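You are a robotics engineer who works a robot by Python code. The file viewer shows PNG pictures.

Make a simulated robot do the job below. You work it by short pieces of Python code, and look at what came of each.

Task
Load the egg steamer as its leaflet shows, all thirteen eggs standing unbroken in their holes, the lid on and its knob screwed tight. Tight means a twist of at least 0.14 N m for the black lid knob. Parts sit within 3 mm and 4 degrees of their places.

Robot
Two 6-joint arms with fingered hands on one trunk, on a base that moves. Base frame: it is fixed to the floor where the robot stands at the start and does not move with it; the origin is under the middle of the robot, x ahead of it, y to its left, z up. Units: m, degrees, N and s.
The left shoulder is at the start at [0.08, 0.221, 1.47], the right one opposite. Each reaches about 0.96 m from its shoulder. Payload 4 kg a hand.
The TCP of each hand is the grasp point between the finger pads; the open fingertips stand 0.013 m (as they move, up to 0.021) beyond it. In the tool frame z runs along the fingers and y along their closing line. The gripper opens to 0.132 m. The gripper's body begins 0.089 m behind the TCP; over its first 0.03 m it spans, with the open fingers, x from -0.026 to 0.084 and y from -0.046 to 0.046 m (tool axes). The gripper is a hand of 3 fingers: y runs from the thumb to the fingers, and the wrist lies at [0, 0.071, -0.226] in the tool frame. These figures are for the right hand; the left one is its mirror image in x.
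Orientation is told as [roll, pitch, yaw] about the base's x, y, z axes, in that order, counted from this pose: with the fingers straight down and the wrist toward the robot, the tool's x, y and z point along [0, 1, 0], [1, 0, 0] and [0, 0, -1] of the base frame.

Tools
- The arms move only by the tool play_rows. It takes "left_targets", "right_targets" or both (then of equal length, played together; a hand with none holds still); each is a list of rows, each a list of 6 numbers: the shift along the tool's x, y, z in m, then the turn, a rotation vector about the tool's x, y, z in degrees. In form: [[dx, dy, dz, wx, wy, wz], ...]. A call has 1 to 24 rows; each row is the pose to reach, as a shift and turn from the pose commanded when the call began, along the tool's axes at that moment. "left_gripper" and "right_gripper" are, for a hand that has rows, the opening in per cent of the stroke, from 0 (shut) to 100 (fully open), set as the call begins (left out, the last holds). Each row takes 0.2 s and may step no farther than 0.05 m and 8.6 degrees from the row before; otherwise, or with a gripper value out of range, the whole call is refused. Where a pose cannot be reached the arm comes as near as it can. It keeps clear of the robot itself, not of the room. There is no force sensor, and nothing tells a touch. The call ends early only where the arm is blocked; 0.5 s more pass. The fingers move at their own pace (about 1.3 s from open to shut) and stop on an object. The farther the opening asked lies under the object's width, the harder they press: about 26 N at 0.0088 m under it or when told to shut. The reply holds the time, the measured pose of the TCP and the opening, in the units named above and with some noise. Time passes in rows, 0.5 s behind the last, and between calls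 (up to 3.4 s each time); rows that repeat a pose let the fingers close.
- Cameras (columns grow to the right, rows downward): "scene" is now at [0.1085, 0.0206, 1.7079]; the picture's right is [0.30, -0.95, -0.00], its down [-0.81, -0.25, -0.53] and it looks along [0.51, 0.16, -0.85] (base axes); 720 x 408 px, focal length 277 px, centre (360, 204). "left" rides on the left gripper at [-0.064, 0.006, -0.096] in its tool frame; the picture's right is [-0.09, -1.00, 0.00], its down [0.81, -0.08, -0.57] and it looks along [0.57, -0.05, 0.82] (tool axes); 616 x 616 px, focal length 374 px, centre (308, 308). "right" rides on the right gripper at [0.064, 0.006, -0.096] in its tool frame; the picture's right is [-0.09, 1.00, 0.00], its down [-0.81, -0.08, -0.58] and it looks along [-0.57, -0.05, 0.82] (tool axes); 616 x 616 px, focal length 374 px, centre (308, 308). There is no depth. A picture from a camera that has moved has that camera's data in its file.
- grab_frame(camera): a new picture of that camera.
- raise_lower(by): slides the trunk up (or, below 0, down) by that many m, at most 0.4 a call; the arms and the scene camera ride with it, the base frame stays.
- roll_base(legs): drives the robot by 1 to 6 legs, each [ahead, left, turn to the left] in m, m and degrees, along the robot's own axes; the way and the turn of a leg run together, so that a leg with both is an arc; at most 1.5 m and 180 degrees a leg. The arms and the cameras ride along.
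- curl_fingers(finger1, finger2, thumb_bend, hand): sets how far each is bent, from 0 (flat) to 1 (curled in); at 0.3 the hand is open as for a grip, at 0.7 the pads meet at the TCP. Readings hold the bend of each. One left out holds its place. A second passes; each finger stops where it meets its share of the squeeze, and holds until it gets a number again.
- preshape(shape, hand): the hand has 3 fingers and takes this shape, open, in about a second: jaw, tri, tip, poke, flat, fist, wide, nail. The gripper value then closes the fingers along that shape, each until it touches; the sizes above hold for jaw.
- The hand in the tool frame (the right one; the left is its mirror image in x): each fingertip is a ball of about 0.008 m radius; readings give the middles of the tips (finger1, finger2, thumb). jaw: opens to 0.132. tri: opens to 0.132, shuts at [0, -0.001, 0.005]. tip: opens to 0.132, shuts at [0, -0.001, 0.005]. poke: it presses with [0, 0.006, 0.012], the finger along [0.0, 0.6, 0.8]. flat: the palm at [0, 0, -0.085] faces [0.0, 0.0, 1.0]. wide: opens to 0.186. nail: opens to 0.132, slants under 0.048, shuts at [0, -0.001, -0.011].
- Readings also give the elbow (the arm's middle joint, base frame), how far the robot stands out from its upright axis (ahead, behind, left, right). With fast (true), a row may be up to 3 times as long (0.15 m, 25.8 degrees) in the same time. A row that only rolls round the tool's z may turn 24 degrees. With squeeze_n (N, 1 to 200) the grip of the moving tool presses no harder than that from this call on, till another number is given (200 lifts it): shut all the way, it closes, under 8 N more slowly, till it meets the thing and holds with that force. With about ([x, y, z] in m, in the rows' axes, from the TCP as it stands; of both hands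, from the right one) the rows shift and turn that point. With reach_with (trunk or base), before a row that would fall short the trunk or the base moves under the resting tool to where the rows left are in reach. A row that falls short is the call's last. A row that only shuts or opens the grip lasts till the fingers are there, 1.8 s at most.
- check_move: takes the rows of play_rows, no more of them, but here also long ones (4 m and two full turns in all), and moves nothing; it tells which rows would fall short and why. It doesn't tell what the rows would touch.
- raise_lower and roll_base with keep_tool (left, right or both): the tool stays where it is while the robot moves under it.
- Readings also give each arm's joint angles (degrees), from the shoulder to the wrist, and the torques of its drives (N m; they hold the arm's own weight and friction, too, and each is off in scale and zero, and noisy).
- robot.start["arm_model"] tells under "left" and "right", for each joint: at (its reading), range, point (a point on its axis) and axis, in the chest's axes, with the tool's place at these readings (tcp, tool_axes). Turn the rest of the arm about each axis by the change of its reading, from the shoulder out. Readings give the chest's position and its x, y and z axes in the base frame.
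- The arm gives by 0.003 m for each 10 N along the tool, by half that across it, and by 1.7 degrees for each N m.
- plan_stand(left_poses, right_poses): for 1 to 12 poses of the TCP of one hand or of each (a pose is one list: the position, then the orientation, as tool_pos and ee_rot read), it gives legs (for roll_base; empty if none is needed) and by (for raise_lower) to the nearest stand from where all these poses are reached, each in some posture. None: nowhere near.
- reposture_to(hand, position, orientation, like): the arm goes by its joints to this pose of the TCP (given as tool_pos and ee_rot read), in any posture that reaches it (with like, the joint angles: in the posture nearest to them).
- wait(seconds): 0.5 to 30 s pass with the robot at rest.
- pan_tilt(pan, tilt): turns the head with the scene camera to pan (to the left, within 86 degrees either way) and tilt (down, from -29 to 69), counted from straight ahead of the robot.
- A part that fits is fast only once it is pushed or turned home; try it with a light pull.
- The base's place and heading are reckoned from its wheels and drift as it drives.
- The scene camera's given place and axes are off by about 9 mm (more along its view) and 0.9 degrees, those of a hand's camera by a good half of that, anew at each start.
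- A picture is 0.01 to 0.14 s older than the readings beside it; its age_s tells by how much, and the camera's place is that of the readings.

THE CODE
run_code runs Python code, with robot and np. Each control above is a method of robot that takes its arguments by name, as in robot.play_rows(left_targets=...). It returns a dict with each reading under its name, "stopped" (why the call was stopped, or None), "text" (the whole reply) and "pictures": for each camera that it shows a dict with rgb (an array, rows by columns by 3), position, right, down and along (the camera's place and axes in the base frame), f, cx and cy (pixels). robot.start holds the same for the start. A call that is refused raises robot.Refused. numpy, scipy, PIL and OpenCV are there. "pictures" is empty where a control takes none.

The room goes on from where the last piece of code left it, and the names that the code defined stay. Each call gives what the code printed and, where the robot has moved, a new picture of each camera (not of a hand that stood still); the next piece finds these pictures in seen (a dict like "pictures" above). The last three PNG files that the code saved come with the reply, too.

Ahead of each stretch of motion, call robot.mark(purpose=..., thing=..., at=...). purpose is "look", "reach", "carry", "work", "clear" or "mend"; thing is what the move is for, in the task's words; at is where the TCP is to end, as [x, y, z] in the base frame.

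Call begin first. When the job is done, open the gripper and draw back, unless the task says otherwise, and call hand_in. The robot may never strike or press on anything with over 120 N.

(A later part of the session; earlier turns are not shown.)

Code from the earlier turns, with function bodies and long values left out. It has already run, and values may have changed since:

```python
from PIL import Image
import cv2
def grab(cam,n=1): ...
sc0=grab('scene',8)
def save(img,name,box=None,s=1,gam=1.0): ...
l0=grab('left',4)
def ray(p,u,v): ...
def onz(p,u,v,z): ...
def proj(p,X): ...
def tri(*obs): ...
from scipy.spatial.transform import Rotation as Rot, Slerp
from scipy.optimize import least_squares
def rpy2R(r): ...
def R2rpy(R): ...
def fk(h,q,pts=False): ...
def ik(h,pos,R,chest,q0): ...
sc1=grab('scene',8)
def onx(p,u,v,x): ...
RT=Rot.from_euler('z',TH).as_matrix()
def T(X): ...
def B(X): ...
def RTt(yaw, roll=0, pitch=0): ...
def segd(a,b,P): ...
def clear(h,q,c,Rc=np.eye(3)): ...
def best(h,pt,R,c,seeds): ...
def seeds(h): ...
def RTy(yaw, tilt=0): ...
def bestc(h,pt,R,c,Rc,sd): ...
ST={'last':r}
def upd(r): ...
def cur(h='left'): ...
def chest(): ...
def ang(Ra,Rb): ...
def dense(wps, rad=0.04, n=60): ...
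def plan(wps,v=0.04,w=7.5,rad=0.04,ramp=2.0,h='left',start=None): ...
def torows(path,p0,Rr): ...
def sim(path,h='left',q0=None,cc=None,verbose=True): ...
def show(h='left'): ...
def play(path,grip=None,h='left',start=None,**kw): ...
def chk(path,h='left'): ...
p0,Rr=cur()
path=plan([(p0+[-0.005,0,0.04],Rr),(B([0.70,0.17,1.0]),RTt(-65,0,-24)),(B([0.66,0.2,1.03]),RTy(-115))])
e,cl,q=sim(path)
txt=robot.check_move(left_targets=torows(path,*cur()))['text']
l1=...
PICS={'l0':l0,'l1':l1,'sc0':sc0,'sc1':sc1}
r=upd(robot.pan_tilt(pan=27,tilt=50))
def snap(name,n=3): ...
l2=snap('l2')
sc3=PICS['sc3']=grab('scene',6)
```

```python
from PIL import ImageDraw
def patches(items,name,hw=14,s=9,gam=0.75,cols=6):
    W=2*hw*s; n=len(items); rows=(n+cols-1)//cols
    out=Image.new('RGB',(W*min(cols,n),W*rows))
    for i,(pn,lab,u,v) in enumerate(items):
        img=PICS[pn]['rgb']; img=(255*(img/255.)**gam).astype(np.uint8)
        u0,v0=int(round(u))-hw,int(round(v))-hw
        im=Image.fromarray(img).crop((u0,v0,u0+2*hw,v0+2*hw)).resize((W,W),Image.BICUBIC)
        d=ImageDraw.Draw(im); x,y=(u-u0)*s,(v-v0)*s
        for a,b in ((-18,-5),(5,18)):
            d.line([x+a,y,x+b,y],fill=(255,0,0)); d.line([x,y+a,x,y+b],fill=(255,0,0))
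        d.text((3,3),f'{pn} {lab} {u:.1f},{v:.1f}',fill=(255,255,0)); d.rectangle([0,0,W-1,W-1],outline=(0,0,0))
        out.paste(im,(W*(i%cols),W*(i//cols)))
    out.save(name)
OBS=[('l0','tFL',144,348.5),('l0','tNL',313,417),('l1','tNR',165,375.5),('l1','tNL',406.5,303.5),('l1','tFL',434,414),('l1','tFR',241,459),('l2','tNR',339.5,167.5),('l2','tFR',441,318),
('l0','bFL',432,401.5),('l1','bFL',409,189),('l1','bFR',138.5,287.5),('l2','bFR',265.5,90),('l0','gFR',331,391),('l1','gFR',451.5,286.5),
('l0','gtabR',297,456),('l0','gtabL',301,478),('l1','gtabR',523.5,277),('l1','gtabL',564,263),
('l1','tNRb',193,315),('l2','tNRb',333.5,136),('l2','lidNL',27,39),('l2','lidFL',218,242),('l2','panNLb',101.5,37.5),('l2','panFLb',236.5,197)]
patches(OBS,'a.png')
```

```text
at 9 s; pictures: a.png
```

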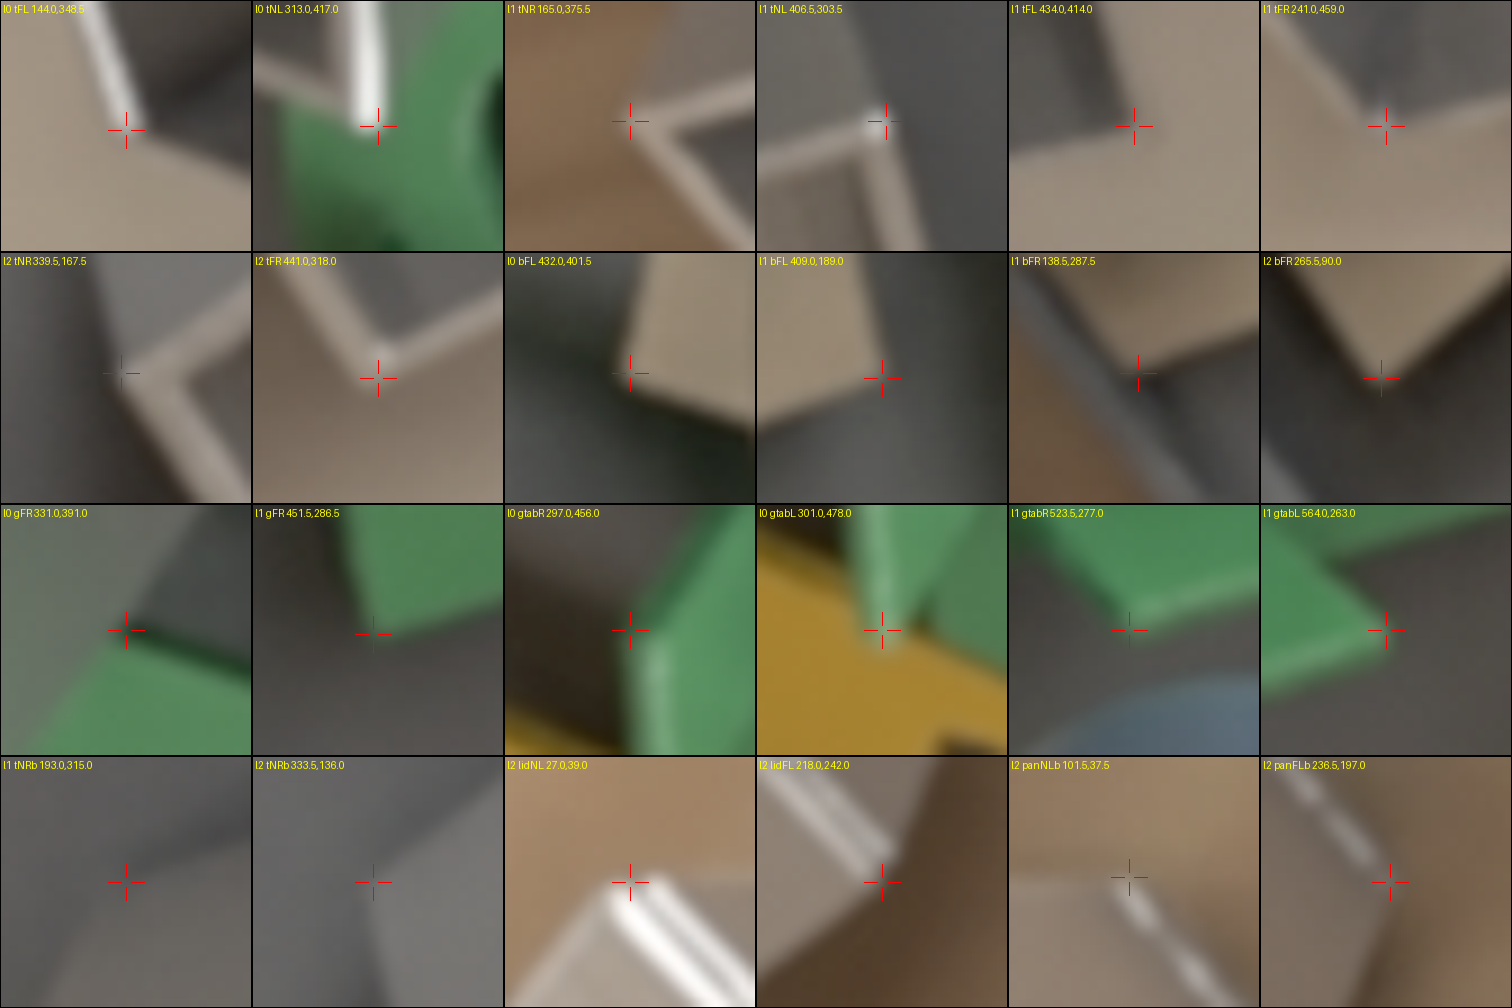

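```python
def camR(p):
    M=np.array([p['right'],p['down'],p['along']]).T; U,_,V=np.linalg.svd(M); return U@V
CAL=np.zeros(6); ODO=np.zeros(3); PRE={'l0','l1'}
def cam(name,cal=None,odo=None):
    p=PICS[name]; cal=CAL if cal is None else cal; odo=ODO if odo is None else odo
    R=camR(p); o=np.array(p['position'],float)
    if name[0]=='l': o=o+R@cal[:3]; R=R@Rot.from_rotvec(np.radians(cal[3:])).as_matrix()
    if name in PRE:
        Z=Rot.from_euler('z',odo[2],degrees=True).as_matrix(); o=Z@o+[odo[0],odo[1],0]; R=Z@R
    o=RT.T@o; R=RT.T@R   # table frame
    return dict(position=o,right=R[:,0],down=R[:,1],along=R[:,2],f=p['f'],cx=p['cx'],cy=p['cy'])
def bundle(OBS,extra=None,verbose=True):
    labs=sorted({o[1] for o in OBS if sum(q[1]==o[1] for q in OBS)>1})
    X0=[tri(*[(cam(o[0]),o[2],o[3]) for o in OBS if o[1]==l])[0] for l in labs]
    names=sorted({o[0] for o in OBS})
    def f(x):
        C={n:cam(n,x[:6],x[6:9]) for n in names}; X=dict(zip(labs,x[9:].reshape(-1,3)))
        res=[(proj(C[o[0]],X[o[1]])-o[2:4])/0.7 for o in OBS if o[1] in X]
        res=np.r_[np.concatenate(res),x[:3]/0.004,x[3:6]/0.4,x[6:8]/0.003,x[8]/0.3]
        if extra: res=np.r_[res,extra(X)]
        return res
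    s=least_squares(f,np.r_[CAL,ODO,np.ravel(X0)],x_scale=np.r_[[.001]*3,[.1]*3,.001,.001,.1,[.001]*(3*len(labs))],loss='soft_l1',f_scale=2)
    sd=np.sqrt(np.diag(np.linalg.inv(s.jac.T@s.jac)))
    X=dict(zip(labs,s.x[9:].reshape(-1,3)))
    if verbose:
        print('cal',s.x[:6],'sd',sd[:6],'odo',s.x[6:9],'rms',np.sqrt(np.mean(s.fun**2)))
        for l in labs: print(l,X[l],np.array([(proj(cam(o[0],s.x[:6],s.x[6:9]),X[l])-o[2:4]) for o in OBS if o[1]==l]).round(1).tolist())
    return s.x[:6],s.x[6:9],X
OBS=[o for o in OBS if o[1]!='gFR']+[('l0','gFR',329.5,393),('l1','gFR',451.5,287)]
def ex(X):
    a,b,c,d=X['tNL'],X['tNR'],X['tFR'],X['tFL']
    return np.r_[(a+c-b-d)/0.0005,(a[2]-b[2])/0.0005,(a[2]-d[2])/0.0005,((a-b)@(d-a))/0.2/0.0005,(X['bFL'][2]-X['bFR'][2])/0.0005,(X['tNRb']-b)[:2]/0.0007]
CAL,ODO,X=bundle(OBS,ex)
print('tier',np.linalg.norm(X['tNL']-X['tNR']),np.linalg.norm(X['tNL']-X['tFL']))
c2=cam('l2')
for z in (0.795,0.80,0.805,0.81):
    a,b=onz(c2,101.5,37.5,z),onz(c2,236.5,197,z); print('pan bottom',a,b,np.linalg.norm(a-b),'wall',onz(c2,113,460,z),onz(c2,420,299,z))
for z in (0.87,0.88,0.89,0.90):
    a,b=onz(c2,26.5,39,z),onz(c2,218,242,z); print('lid top',a,b,np.linalg.norm(a-b))
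```

```text
cal [-0.0021 -0.0015 -0.0004 -0.8015 -0.2221 -0.0942] sd [0.0015 0.0024 0.0037 0.2425 0.2538 0.3207] odo [ 0.0008 -0.0016  0.0919] rms 3.9052198742058146
bFL [0.7188 0.2633 0.8274] [[0.3, 0.0], [0.2, 0.4]]
bFR [0.7251 0.0035 0.8275] [[-0.1, -0.3], [0.1, 0.1]]
gFR [0.7964 0.2837 0.8369] [[-4.5, 0.3], [-0.8, -19.7]]
gtabL [0.8044 0.3631 0.8645] [[0.5, -0.1], [0.2, 0.5]]
gtabR [0.8059 0.3318 0.8664] [[0.7, -0.1], [0.2, 0.6]]
tFL [0.9125 0.238  0.8989] [[-0.0, 0.4], [3.1, 0.4]]
tFR [0.9184 0.0292 0.899 ] [[-0.2, 0.8], [-0.9, -0.3]]
tNL [0.7733 0.2345 0.8996] [[-0.0, -0.4], [-1.1, 0.0]]
tNR [0.7791 0.0251 0.8998] [[0.8, -0.3], [0.5, -0.0]]
tNRb [0.7798 0.0256 0.8127] [[-0.9, -0.3], [0.1, -0.1]]
tier 0.2094345531491361 0.13918633302501543
pan bottom [ 0.633  -0.0779  0.795 ] [ 0.7768 -0.0751  0.795 ] 0.14381005393944848 wall [ 0.985  -0.5121  0.795 ] [0.9741 0.0138 0.795 ]
pan bottom [ 0.6343 -0.076   0.8   ] [ 0.7759 -0.0733  0.8   ] 0.14164129233229003 wall [ 0.981  -0.5037  0.8   ] [0.9703 0.0143 0.8   ]
pan bottom [ 0.6355 -0.0741  0.805 ] [ 0.775  -0.0715  0.805 ] 0.1394725307251316 wall [ 0.9769 -0.4952  0.805 ] [0.9664 0.0148 0.805 ]
pan bottom [ 0.6368 -0.0722  0.81  ] [ 0.7741 -0.0696  0.81  ] 0.13730376911797315 wall [ 0.9729 -0.4868  0.81  ] [0.9625 0.0153 0.81  ]
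lid top [ 0.6286 -0.0849  0.87  ] [ 0.7815 -0.082   0.87  ] 0.15294345076758334
lid top [ 0.632  -0.0798  0.88  ] [ 0.779 -0.077  0.88 ] 0.1469818769309604
lid top [ 0.6355 -0.0747  0.89  ] [ 0.7765 -0.072   0.89  ] 0.14102030309433752
lid top [ 0.6389 -0.0696  0.9   ] [ 0.7739 -0.0671  0.9   ] 0.13505872925771456
at 9 s; pictures: none, as the robot has not moved
```

```python
OBS=[o for o in OBS if o[1]!='gFR']
OBS=[o if (o[0],o[1])!=('l1','tFL') else ('l1','tFL',436.5,415.5) for o in OBS]
CAL,ODO,X=bundle(OBS,ex,False); print(CAL,ODO)
for t in (15,20,25):
    sim(plan([(B([0.7055,-0.12,0.99]),RTy(181,t)),(B([0.7055,-0.178,0.93]),RTy(181,t)),(B([0.7055,-0.178,0.876]),RTy(181,t))]))
path=plan([(B([0.7055,-0.11,0.985]),RTy(181,20))])
e,cl,q=sim(path); chk(path)
robot.mark(purpose='reach',thing='lid',at=list(map(float,B([0.7055,-0.178,0.876]))))
r=upd(robot.preshape(shape='wide',hand='left'))
r=play(path,grip=90)
print(r['left_fingertips'],r['left_bend'])
l3=snap('l3'); save(l3['rgb'],'a.png',None,2,0.75)
```

```text
[-0.0015 -0.0021 -0.0006 -0.6681 -0.1817 -0.0998] [ 0.    -0.001  0.158]
rows 12 err 0.0 leaflet clear 0.024 jump 7 qend [ -13.   16.    0.   77.  -16.  -53. -133.] min [ -13.   14.    0.   77.  -38.  -98. -142.] max [  -1.   26.    0.  100.  -11.  -53. -120.]
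rows 13 err 0.0 leaflet clear 0.033 jump 7 qend [ -12.   14.    0.   79.  -11.  -50. -134.] min [ -12.   12.    0.   79.  -38.  -98. -142.] max [  -1.   26.    0.  101.   -6.  -50. -119.]
rows 13 err 0.0 leaflet clear 0.042 jump 7 qend [ -10.   13.    0.   79.   -6.  -46. -136.] min [ -10.   10.    0.   79.  -37.  -98. -142.] max [  -1.   26.    0.  102.   -1.  -46. -119.]
rows 10 err 0.0 leaflet clear 0.104 jump 5 qend [  -4.   11.    0.  102.   -4.  -68. -146.] min [  -4.   11.    0.   90.  -38.  -98. -146.] max [  -1.   26.    0.  102.   -4.  -68. -119.]
every row is in reach
left fingertips at the last pose, as now bent (base frame): [[0.639, -0.023, 0.977], [0.643, -0.046, 0.985], [0.789, -0.014, 0.981]]
t 12.8 TCP(table) [ 0.706  -0.1091  0.9851] rpy(table) [  19.9   -0.  -179.1] w 0.1662 q [-4.0, 10.0, 0.0, 101.8, -3.5, -67.9, -145.9] chest z 1.4693
[[-0.0123, 0.0915, -0.0057], [0.0119, 0.0922, -0.006], [0.0004, -0.0935, -0.0069]] [0.13, 0.13, 0.31]
at 13 s; pictures: scene, left, a.png
```

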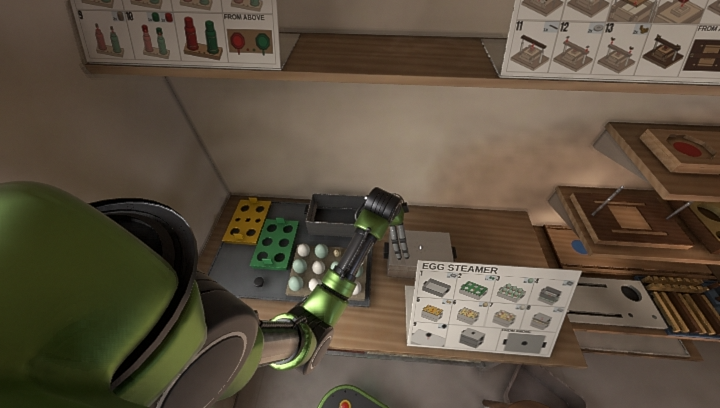

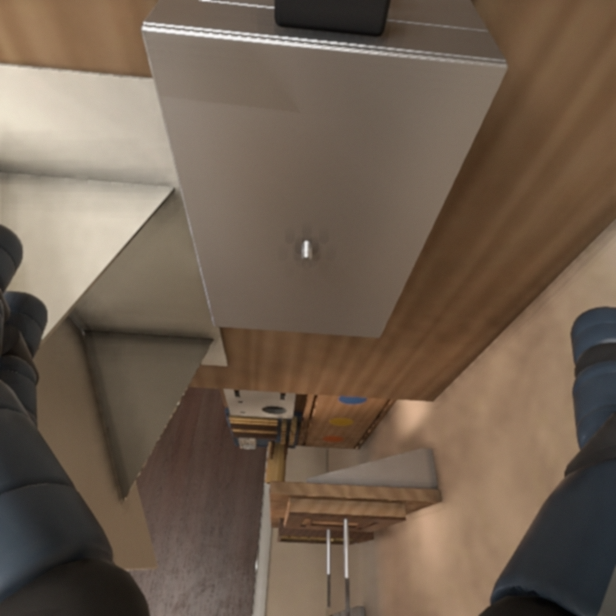

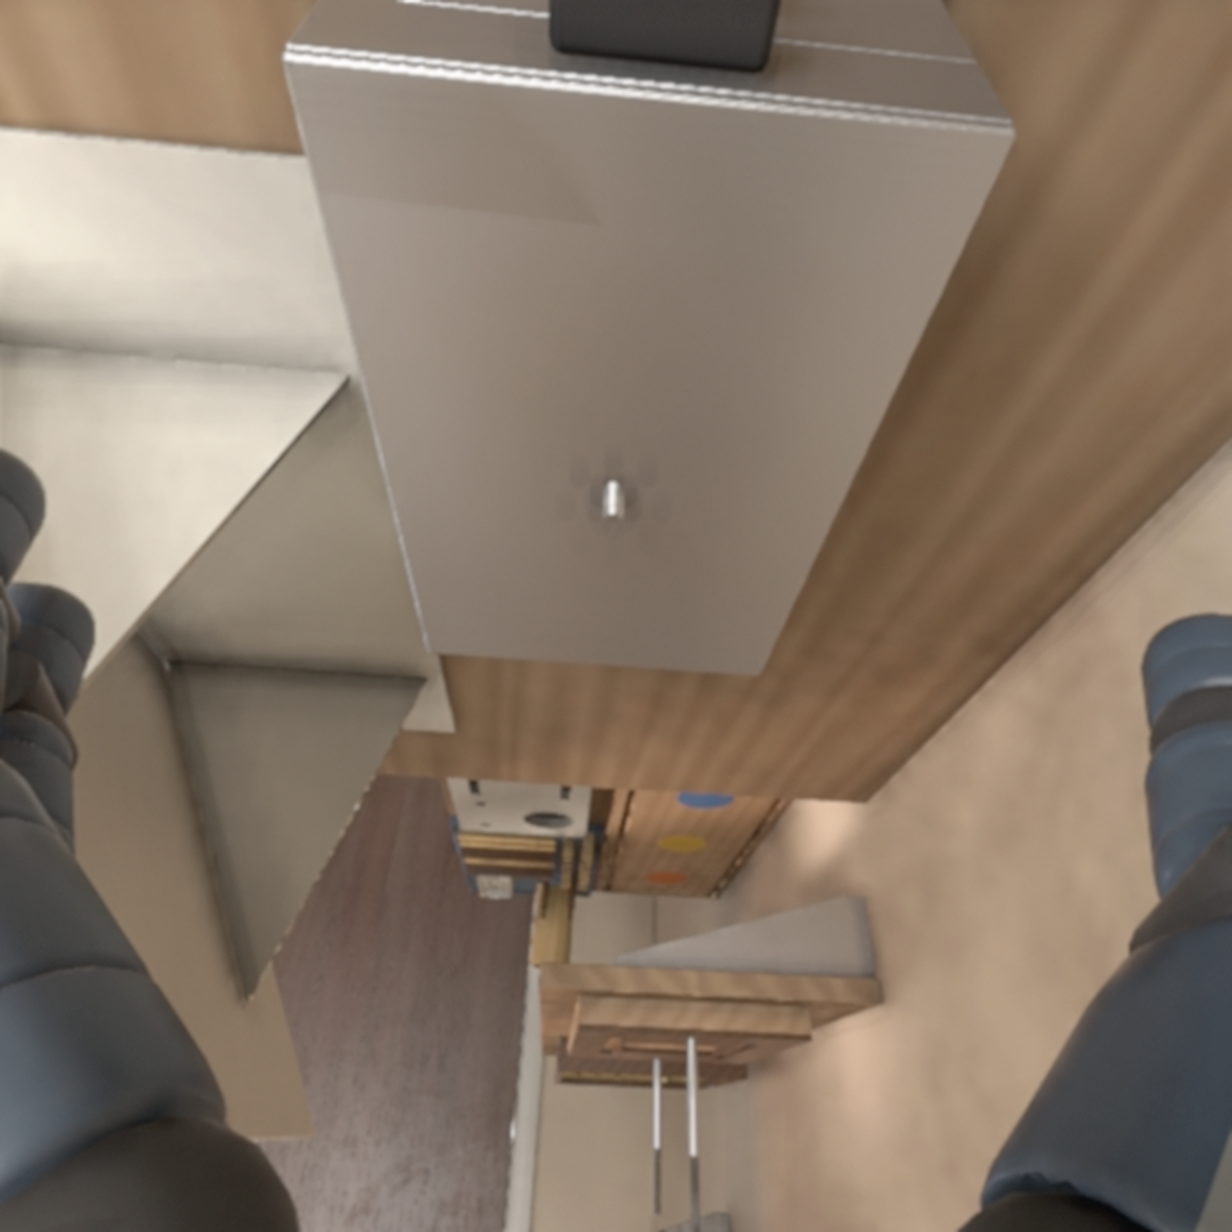

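```python
new=[('l3','lidNL',142,29.5),('l3','lidFL',508,66.5),('l3','lidFR',381.5,337.5),('l3','lidNR',213.5,326.5),('l3','seamF',487.5,30.5),('l2','seamN',60,38.5),('l2','seamF',226.5,222),('l2','lidNL',25.5,40),('l2','lidFL',217.5,243),('l3','stud',306,251),('l3','leafTR',156,568),('l3','tabFR',434,401)]
patches(new,'a.png')
OBS=[o for o in OBS if o[1] not in('lidNL','lidFL')]+[o for o in new if o[1] in('lidNL','lidFL','seamF')]
def ex2(X):
    c=cam('l3'); a,d=X['lidNL'],X['lidFL']
    return np.r_[ex(X),(a[2]-d[2])/0.0005,(X['seamF']-d)[:2]/0.0007,(np.linalg.norm(a-d)-np.linalg.norm(X['tNL']-X['tFL']))/0.0007]
CAL,ODO,X=bundle(OBS,ex2)
c3=cam('l3'); z=X['lidNL'][2]
P4=np.array([onz(c3,*o[2:],z) for o in new[:4]]); print(P4,P4.mean(0),[np.linalg.norm(P4[i]-P4[i-1]) for i in range(4)])
print(onz(c3,306,243,z))
```

```text
cal [-0.0021 -0.0014 -0.0029 -0.603  -0.1011 -0.145 ] sd [0.0008 0.0018 0.001  0.2206 0.1861 0.2032] odo [-0.0006 -0.0008  0.1978] rms 0.6358151436774552
bFL [0.7162 0.2674 0.8249] [[-0.1, 0.2], [-0.1, 0.0]]
bFR [0.7236 0.0045 0.825 ] [[-0.1, -0.4], [0.2, 0.2]]
gtabL [0.8031 0.3692 0.8622] [[0.3, -0.1], [0.1, 0.3]]
gtabR [0.8047 0.3373 0.8642] [[0.5, -0.1], [0.2, 0.5]]
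lidFL [ 0.7755 -0.0719  0.8893] [[0.2, 0.3], [0.1, -0.8]]
lidNL [ 0.6332 -0.0758  0.8893] [[-0.1, -0.3], [-0.2, 0.5]]
seamF [ 0.7756 -0.0718  0.8543] [[-0.1, 0.1], [0.1, 0.0]]
tFL [0.9141 0.2426 0.8972] [[-0.3, 0.6], [1.1, -0.3]]
tFR [0.9204 0.0308 0.8969] [[-0.0, 1.3], [-0.6, -0.0]]
tNL [0.772  0.2386 0.8981] [[-0.3, -0.5], [-0.8, -0.2]]
tNR [0.7784 0.0263 0.8981] [[0.7, -0.4], [0.4, -0.2]]
tNRb [0.779  0.027  0.8097] [[-0.9, -0.3], [-0.0, -0.0]]
[[ 0.6332 -0.0759  0.8893]
 [ 0.7754 -0.0719  0.8893]
 [ 0.7825 -0.2865  0.8893]
 [ 0.6377 -0.2915  0.8893]] [ 0.7072 -0.1814  0.8893] [np.float64(0.21562543810103263), np.float64(0.1422679714167594), np.float64(0.21470764536071754), np.float64(0.14485416177588406)]
[ 0.7061 -0.1806  0.8893]
at 13 s; pictures: a.png
```

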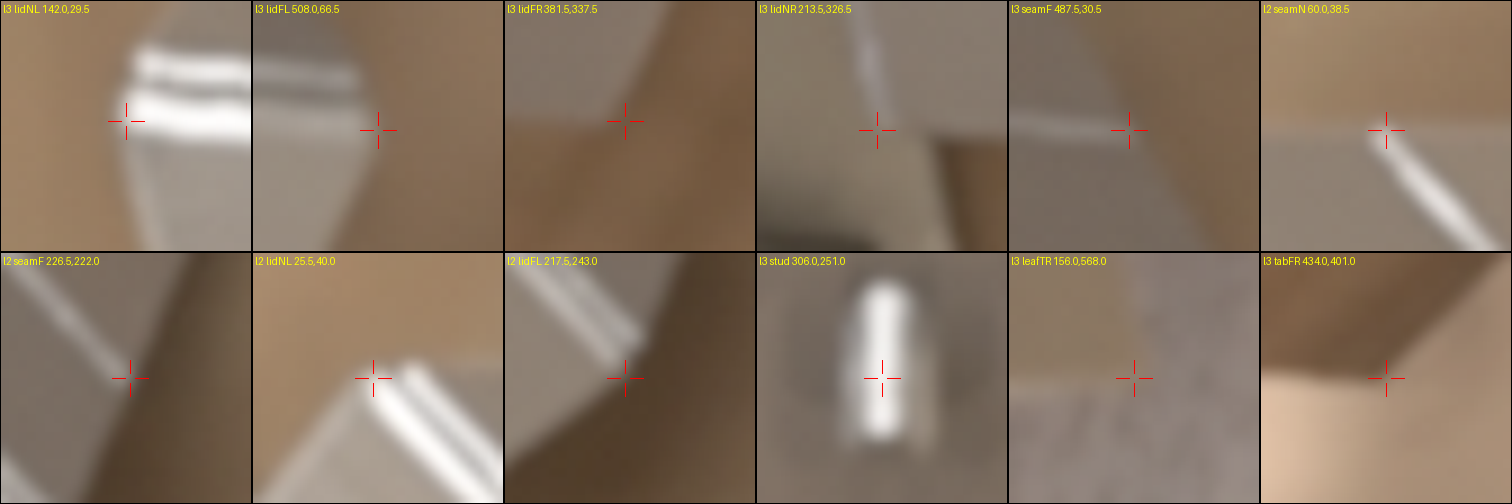

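```python
LIDC=np.array([0.7066,-0.180]); LY=181.7
path=plan([(B([*(LIDC+[0,0.004]),0.925]),RTy(LY,20)),(B([*LIDC,0.875]),RTy(LY,20))],v=0.03,rad=0.02)
e,cl,q=sim(path)
r=play(path,grip=88)
l4=snap('l4'); save(l4['rgb'],'a.png',None,2,0.75)
def hold(n=1,grip=None,**kw):
    a=dict(left_targets=[[0.0]*6]*n)
    if grip is not None: a['left_gripper']=float(grip)
    r=upd(robot.play_rows(**a,**kw)); show(); print(r['left_fingertips'],r['left_bend'],r['left_joint torques']); return r
print(r['left_fingertips'],r['left_bend'],r['left_joint torques'])
```

```text
rows 7 err 0.0 leaflet clear 0.031 jump 5 qend [ -12.   14.    0.   78.  -12.  -50. -133.] min [ -12.   11.    0.   78.  -12.  -68. -145.] max [  -5.   14.    0.  100.   -4.  -50. -133.]
t 14.6 TCP(table) [ 0.7075 -0.1804  0.8763] rpy(table) [  20.2   -0.2 -178.1] w 0.1606 q [-11.7, 13.9, 0.0, 78.4, -11.7, -49.7, -132.9] chest z 1.4691
[[-0.0116, 0.0901, -0.0047], [0.0117, 0.0901, -0.0057], [0.0002, -0.0906, -0.0061]] [0.15, 0.15, 0.31] [-0.52, 12.93, -0.39, 6.67, -0.08, 0.6, 0.06]
at 15 s; pictures: scene, left, a.png
```

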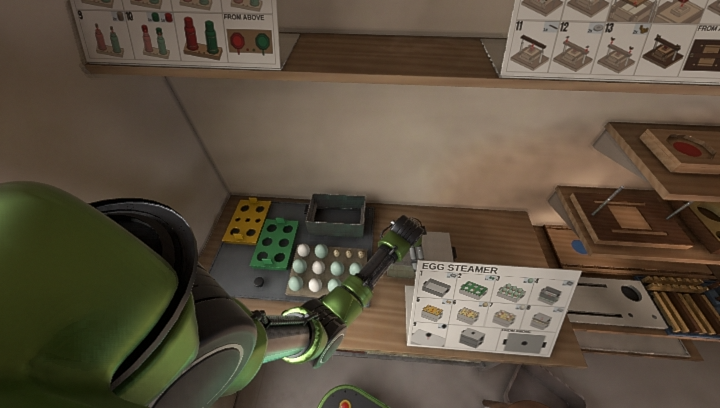

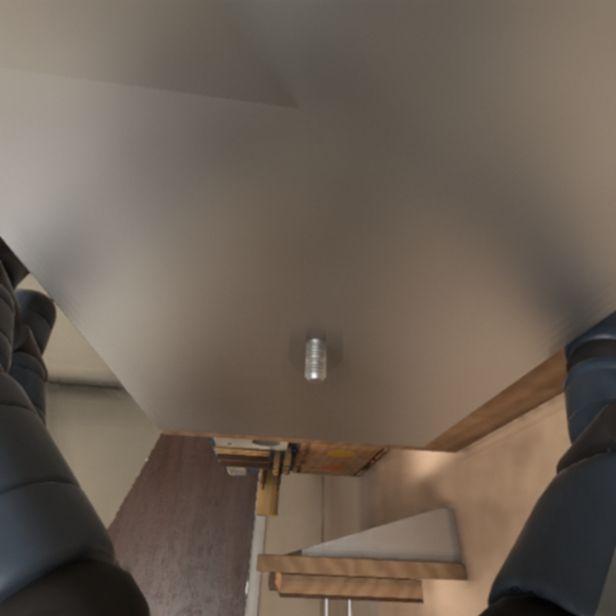

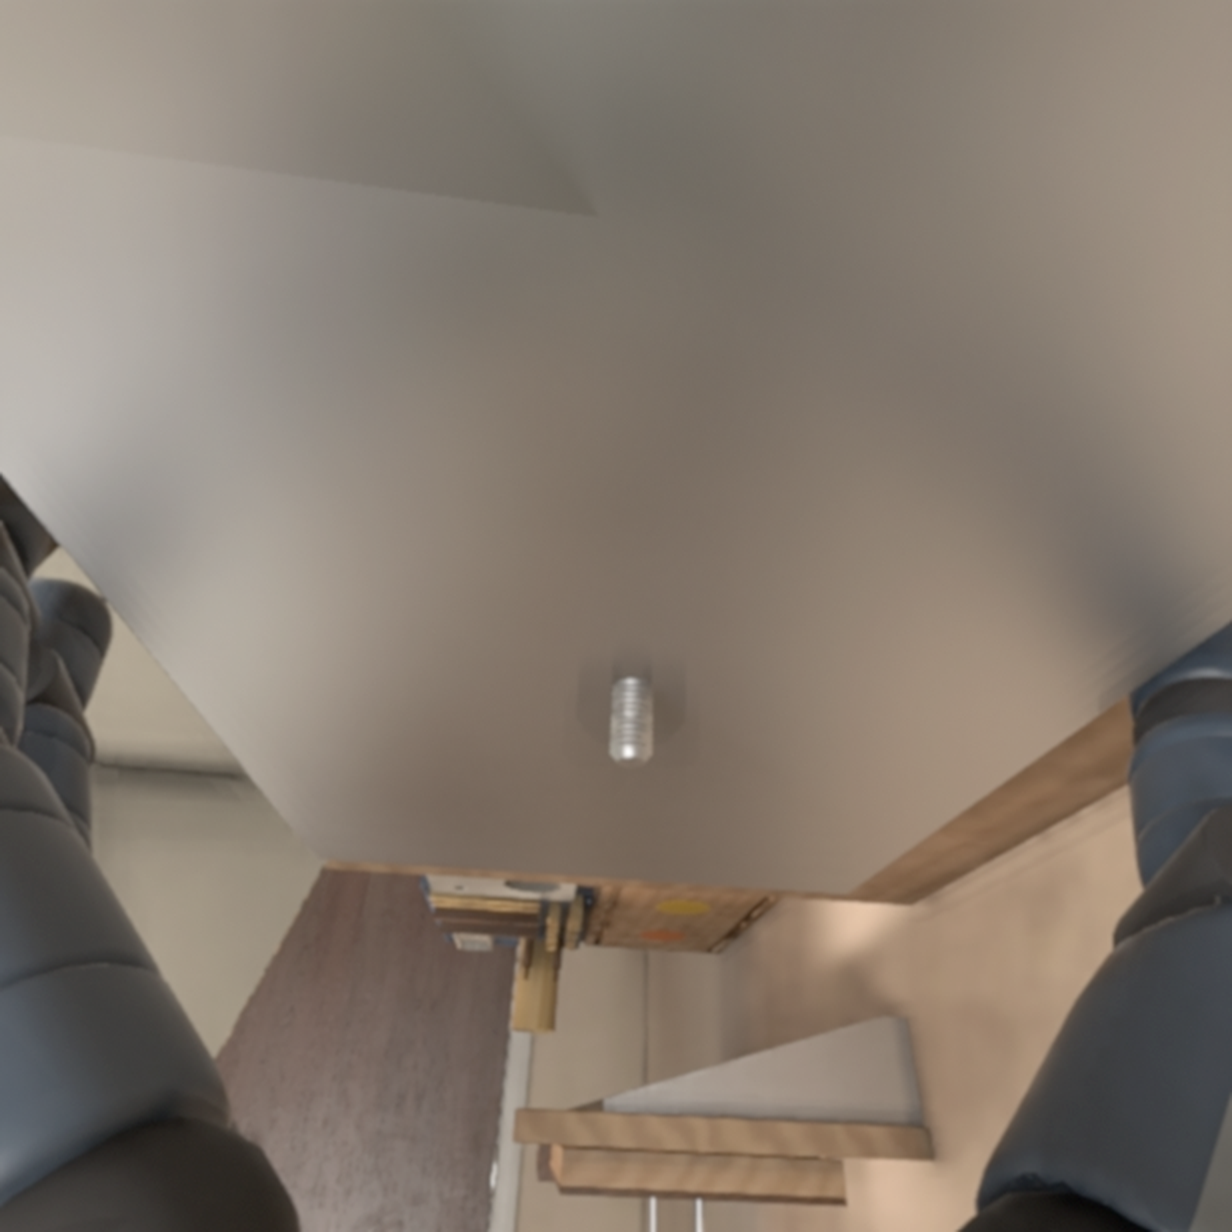

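```python
scA=PICS['scA']=grab('scene',8)
r=play(plan([(B([*LIDC,0.8712]),RTy(LY,20))]))
r=hold(1,grip=50,squeeze_n=20)
l5=snap('l5'); save(l5['rgb'],'a.png',None,2,0.75)
save(scA['rgb'],'b.png',(190,180,470,370),5,0.75)
```

```text
t 15.9 TCP(table) [ 0.7057 -0.18    0.8714] rpy(table) [  19.9    0.1 -178.4] w 0.1643 q [-12.0, 13.7, 0.0, 77.7, -12.3, -48.5, -132.7] chest z 1.4691
t 17.0 TCP(table) [ 0.7062 -0.1809  0.8728] rpy(table) [  20.     0.3 -178.4] w 0.1532 q [-11.9, 13.7, 0.0, 77.8, -12.4, -48.6, -132.7] chest z 1.4688
[[-0.0121, 0.0801, 0.0013], [0.0124, 0.0768, 0.0032], [-0.0002, -0.0885, -0.004]] [0.25, 0.28, 0.32] [-1.14, 10.03, -0.42, 4.5, -0.09, 0.07, -0.01]
at 17 s; pictures: scene, left, a.png, b.png
```

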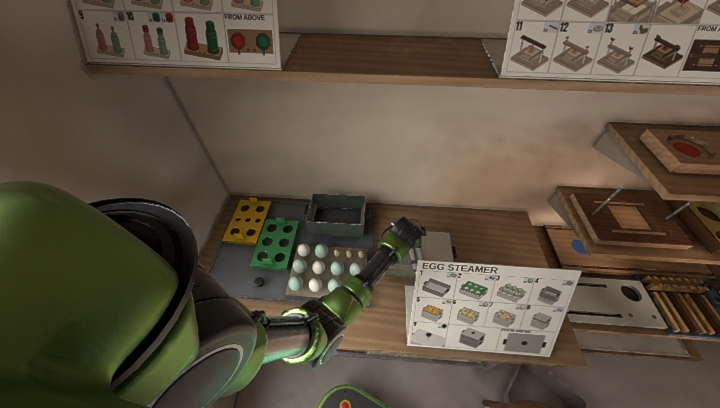

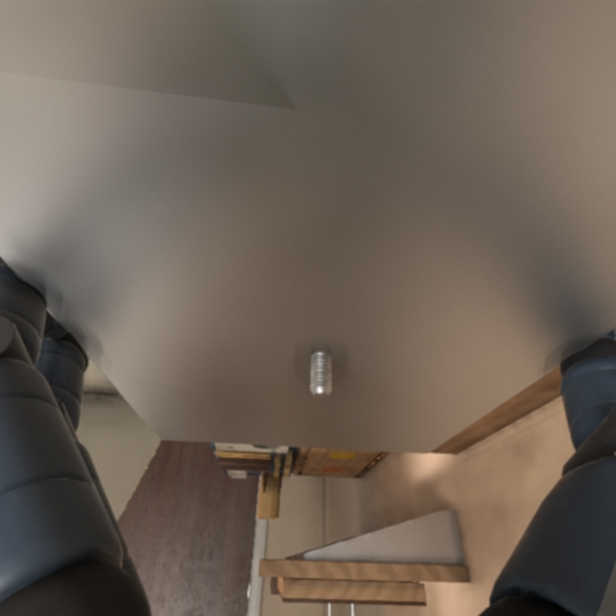

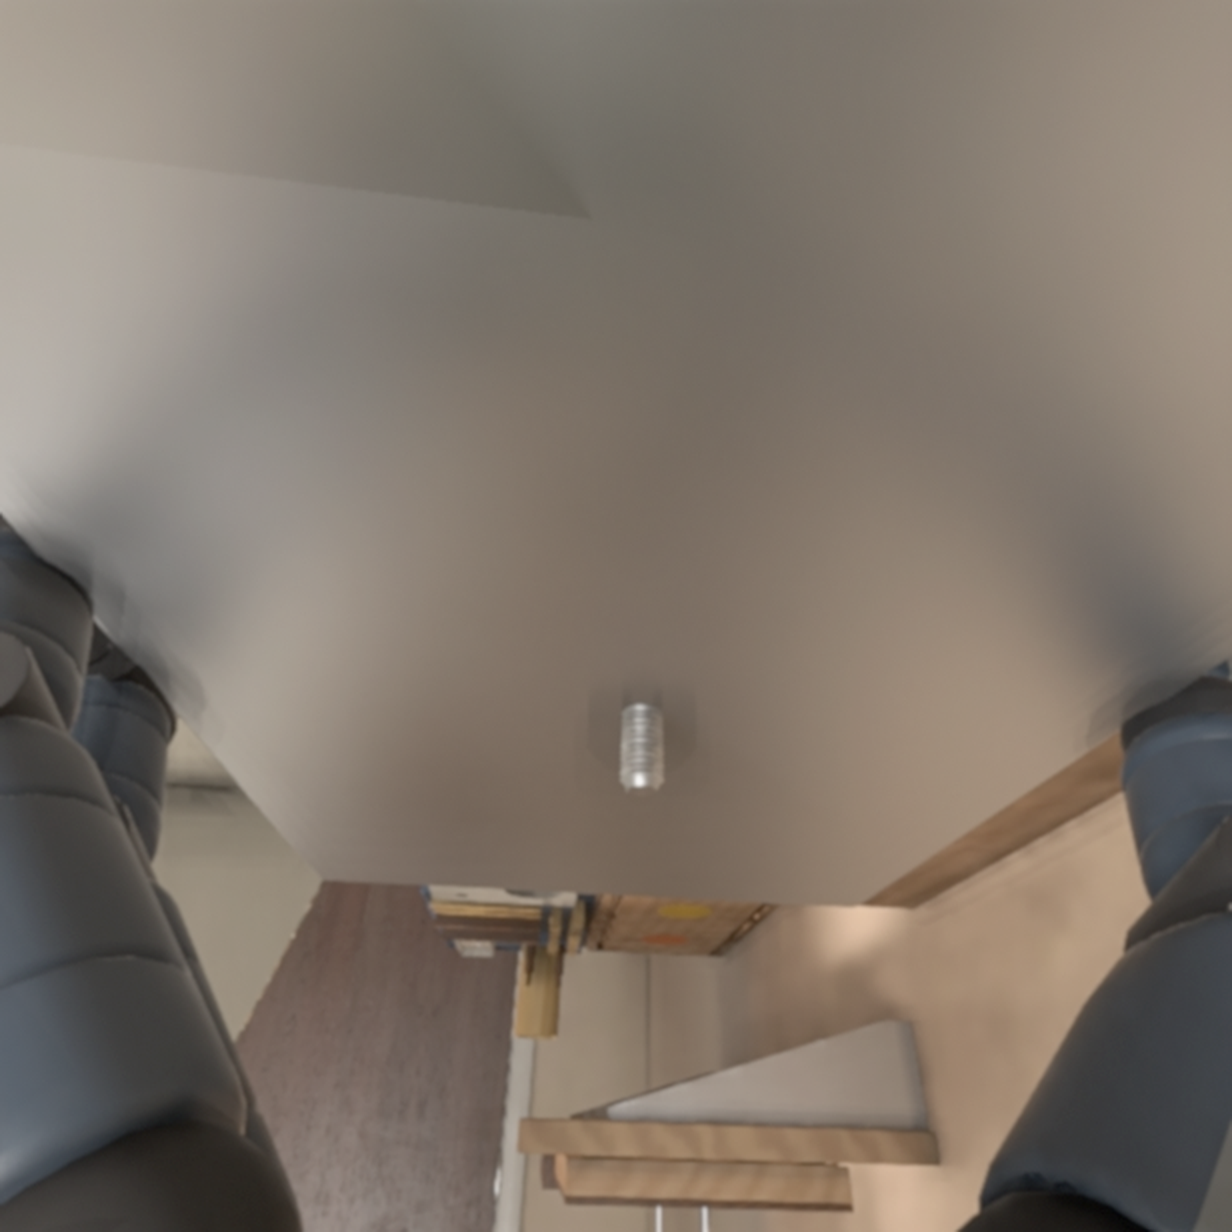

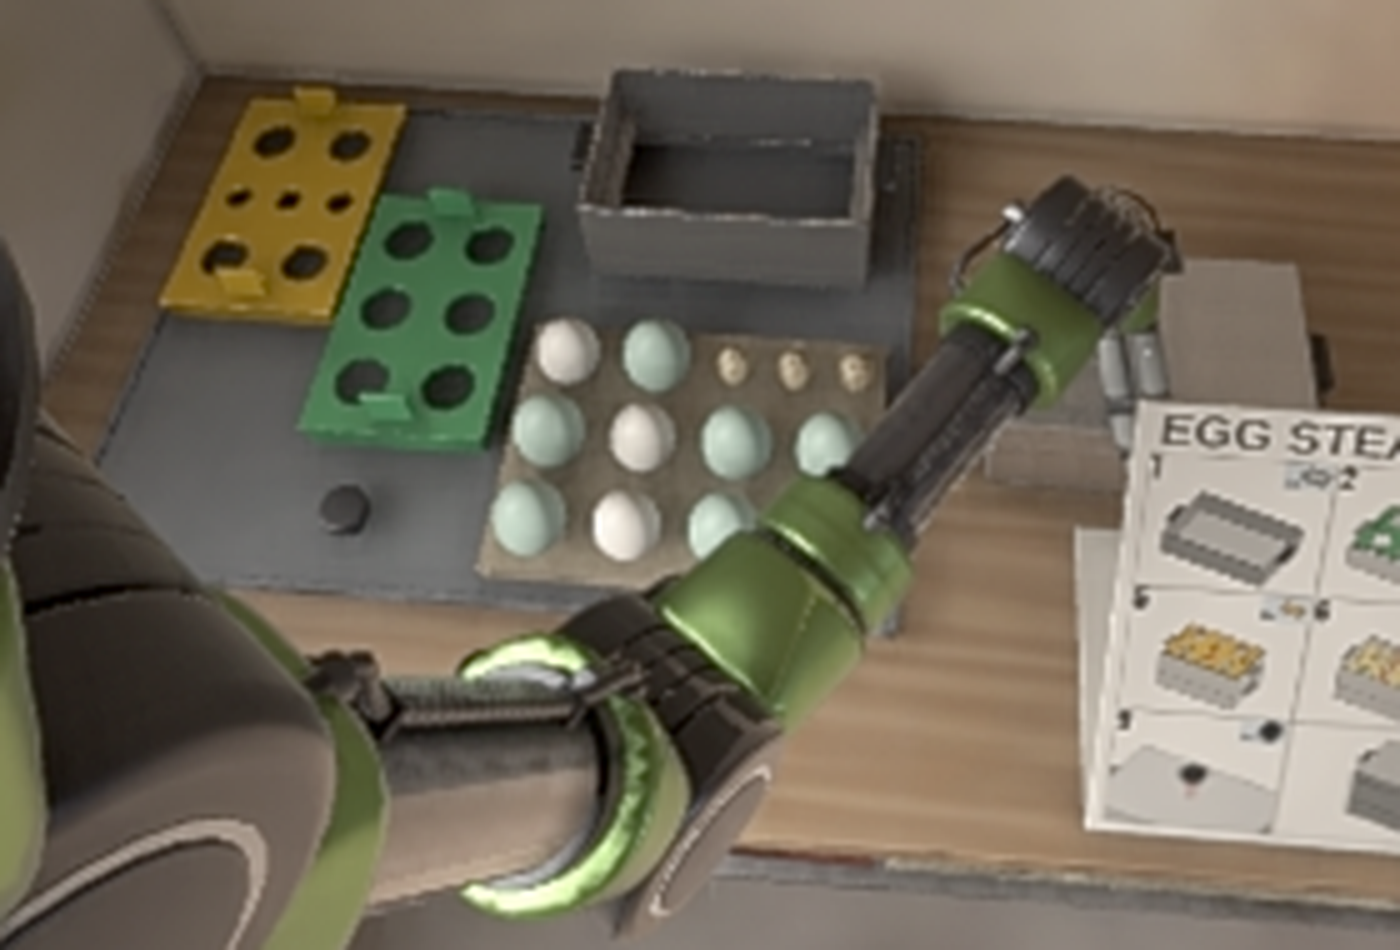

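```python
def camtool(name):
    p=PICS[name]; c=cam(name,odo=np.zeros(3)); tp,tR=p['tool']; tp=T(tp); tR=RT.T@tR
    return dict(position=tR.T@(c['position']-tp),right=tR.T@c['right'],down=tR.T@c['down'],along=tR.T@c['along'],f=c['f'],cx=308,cy=308)
print(camtool('l5'))
def rectify(name,x0,ys=(-0.12,0.12),zs=(-0.09,0.03),res=0.0002,gam=0.55):
    c=camtool(name); Y,Z=np.meshgrid(np.arange(*ys,res),np.arange(*zs,res))
    uv=proj(c,np.stack([np.full_like(Y,x0),Y,Z],-1)).astype(np.float32)-0.5
    im=cv2.remap(PICS[name]['rgb'],uv[...,0],uv[...,1],cv2.INTER_LINEAR); im=(255*(im/255.)**gam).astype(np.uint8)
    for y in np.arange(-0.12,0.121,0.02): cv2.line(im,(int((y-ys[0])/res),0),(int((y-ys[0])/res),im.shape[0]),(255,255,0),1); cv2.putText(im,'%d'%round(y*1000),(int((y-ys[0])/res)+2,12),0,0.45,(255,0,0))
    for z in np.arange(-0.08,0.03,0.02): cv2.line(im,(0,int((z-zs[0])/res)),(im.shape[1],int((z-zs[0])/res)),(255,255,0),1); cv2.putText(im,'%d'%round(z*1000),(im.shape[1]//2+20,int((z-zs[0])/res)-2),0,0.45,(255,0,0))
    return im
Image.fromarray(np.vstack([rectify('l1',0),rectify('l3',0)])).save('a.png')
Image.fromarray(np.vstack([rectify('l5',0),rectify('l1',-0.012)])).save('b.png')
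```

```text
{'position': array([-0.0691,  0.0086, -0.0977]), 'right': array([-0.0954, -0.9954,  0.0019]), 'down': array([ 0.8084, -0.0786, -0.5833]), 'along': array([ 0.5808, -0.0541,  0.8122]), 'f': 373.7, 'cx': 308, 'cy': 308}
at 17 s; pictures: a.png, b.png
```

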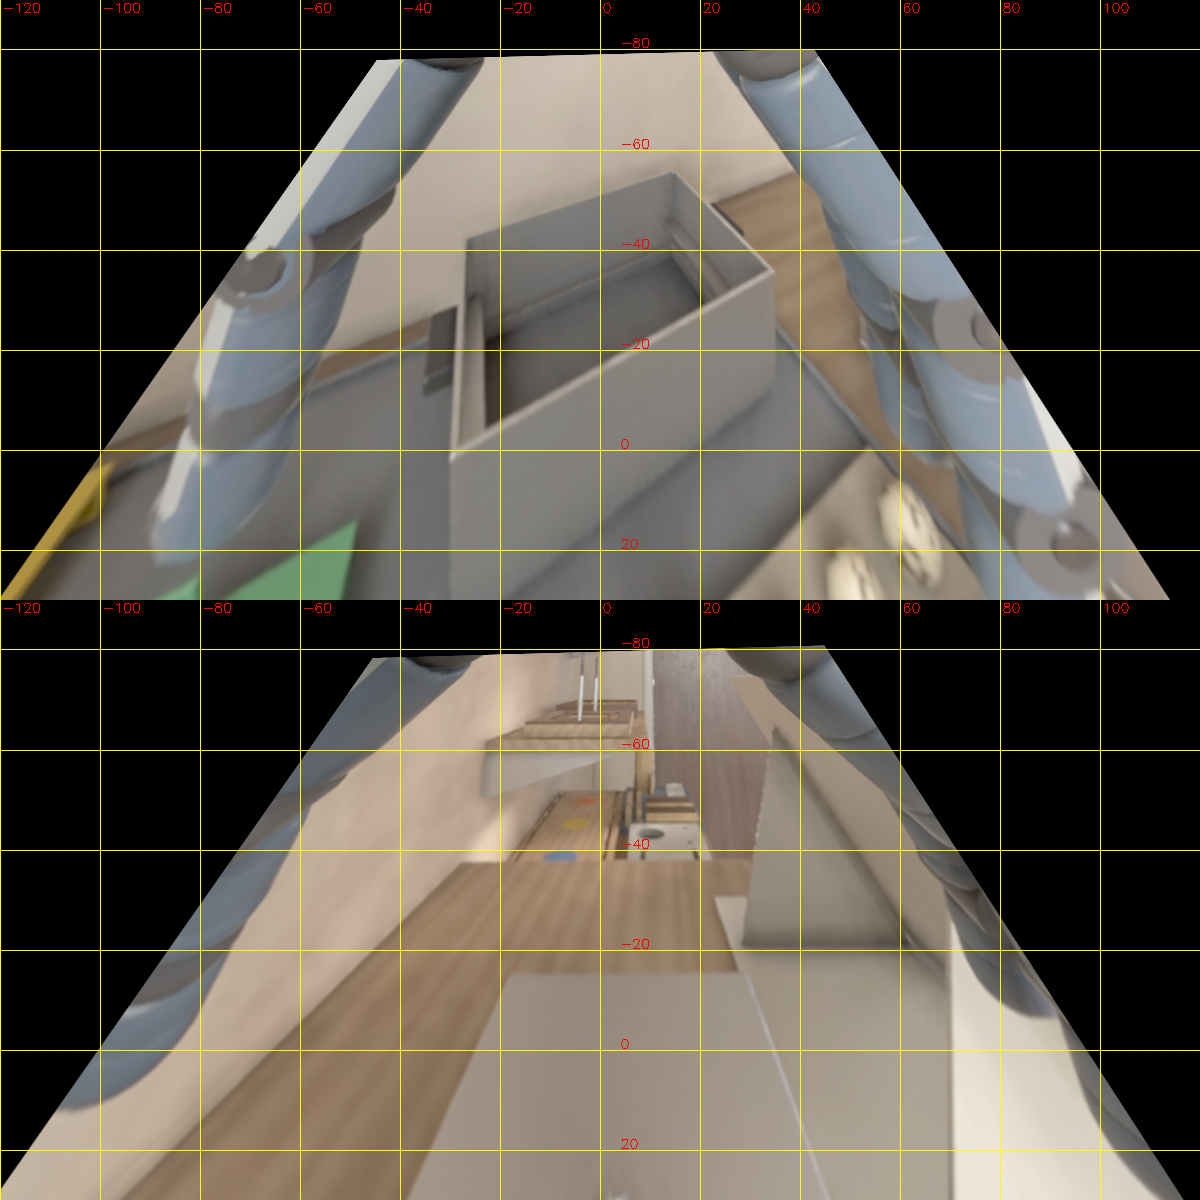

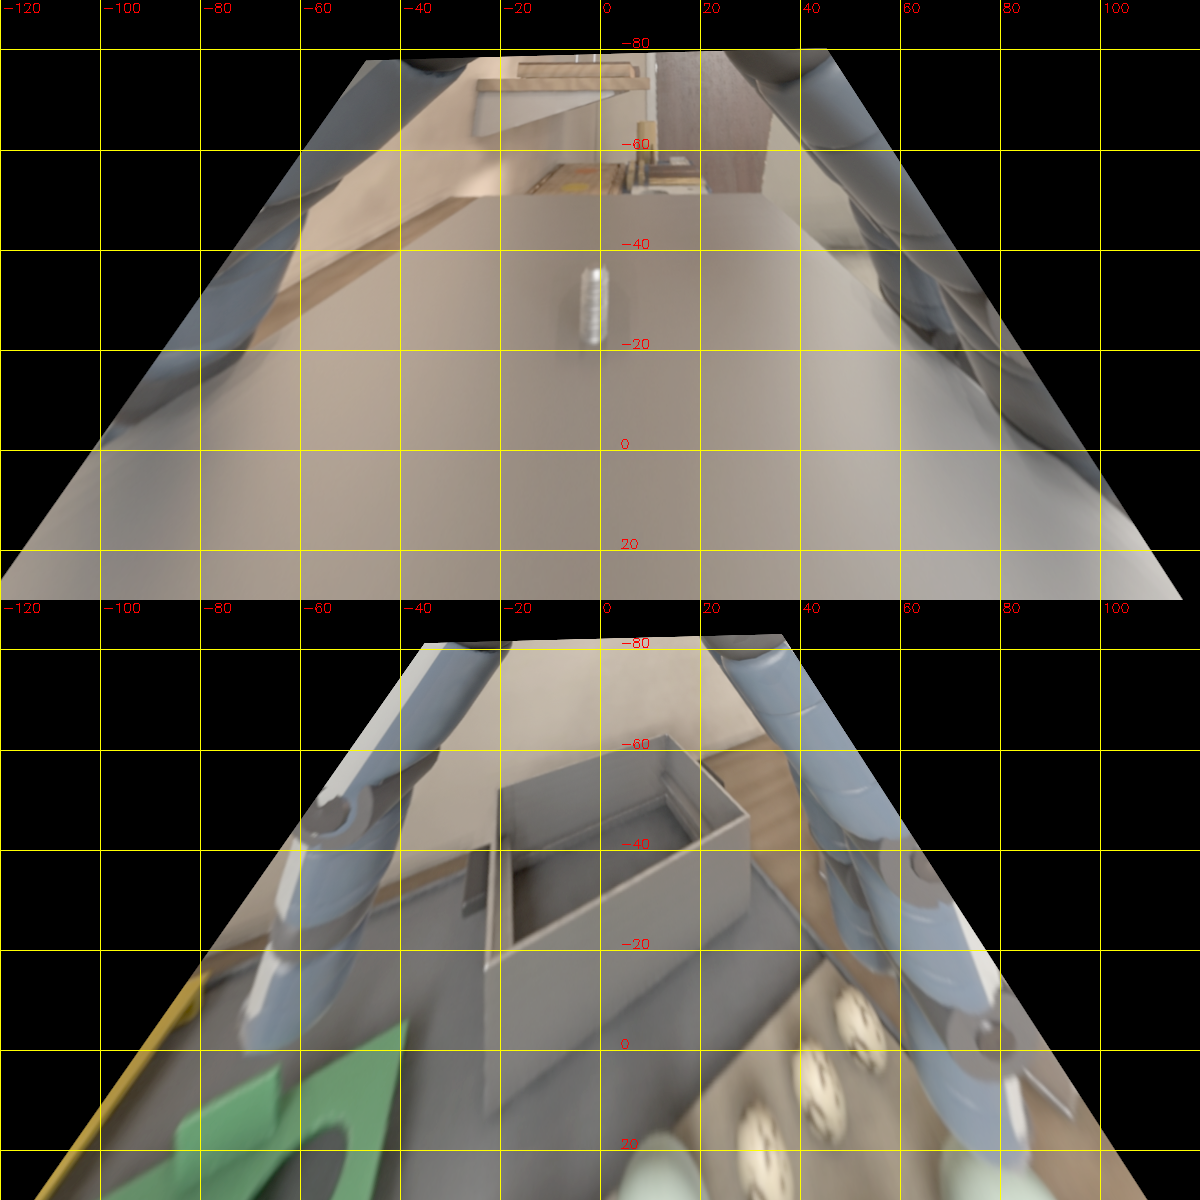

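```python
robot.mark(purpose='carry',thing='lid',at=list(map(float,B([0.452,0.03,0.83]))))
GRASP_LID=cur()
r=play(plan([(B([*LIDC,0.905]),RTy(LY,20))],v=0.008))
print(r['left_fingertips'],r['left_bend'],r['left_joint torques'])
l6=snap('l6'); save(l6['rgb'],'a.png',None,2,0.75)
s=grab('scene',6); save(s['rgb'],'b.png',(350,195,470,315),8,0.75)
```

```text
t 19.1 TCP(table) [ 0.7034 -0.1815  0.9052] rpy(table) [  20.1    0.4 -178.4] w 0.1222 q [-12.0, 13.3, 0.0, 83.7, -11.5, -53.9, -134.0] chest z 1.4696
[[-0.0106, 0.0712, 0.0038], [0.012, 0.059, 0.0074], [0.0003, -0.0697, 0.0059]] [0.32, 0.39, 0.31] [0.93, 12.31, -0.52, 5.12, -0.34, 0.44, -0.18]
at 19 s; pictures: scene, left, a.png, b.png
```

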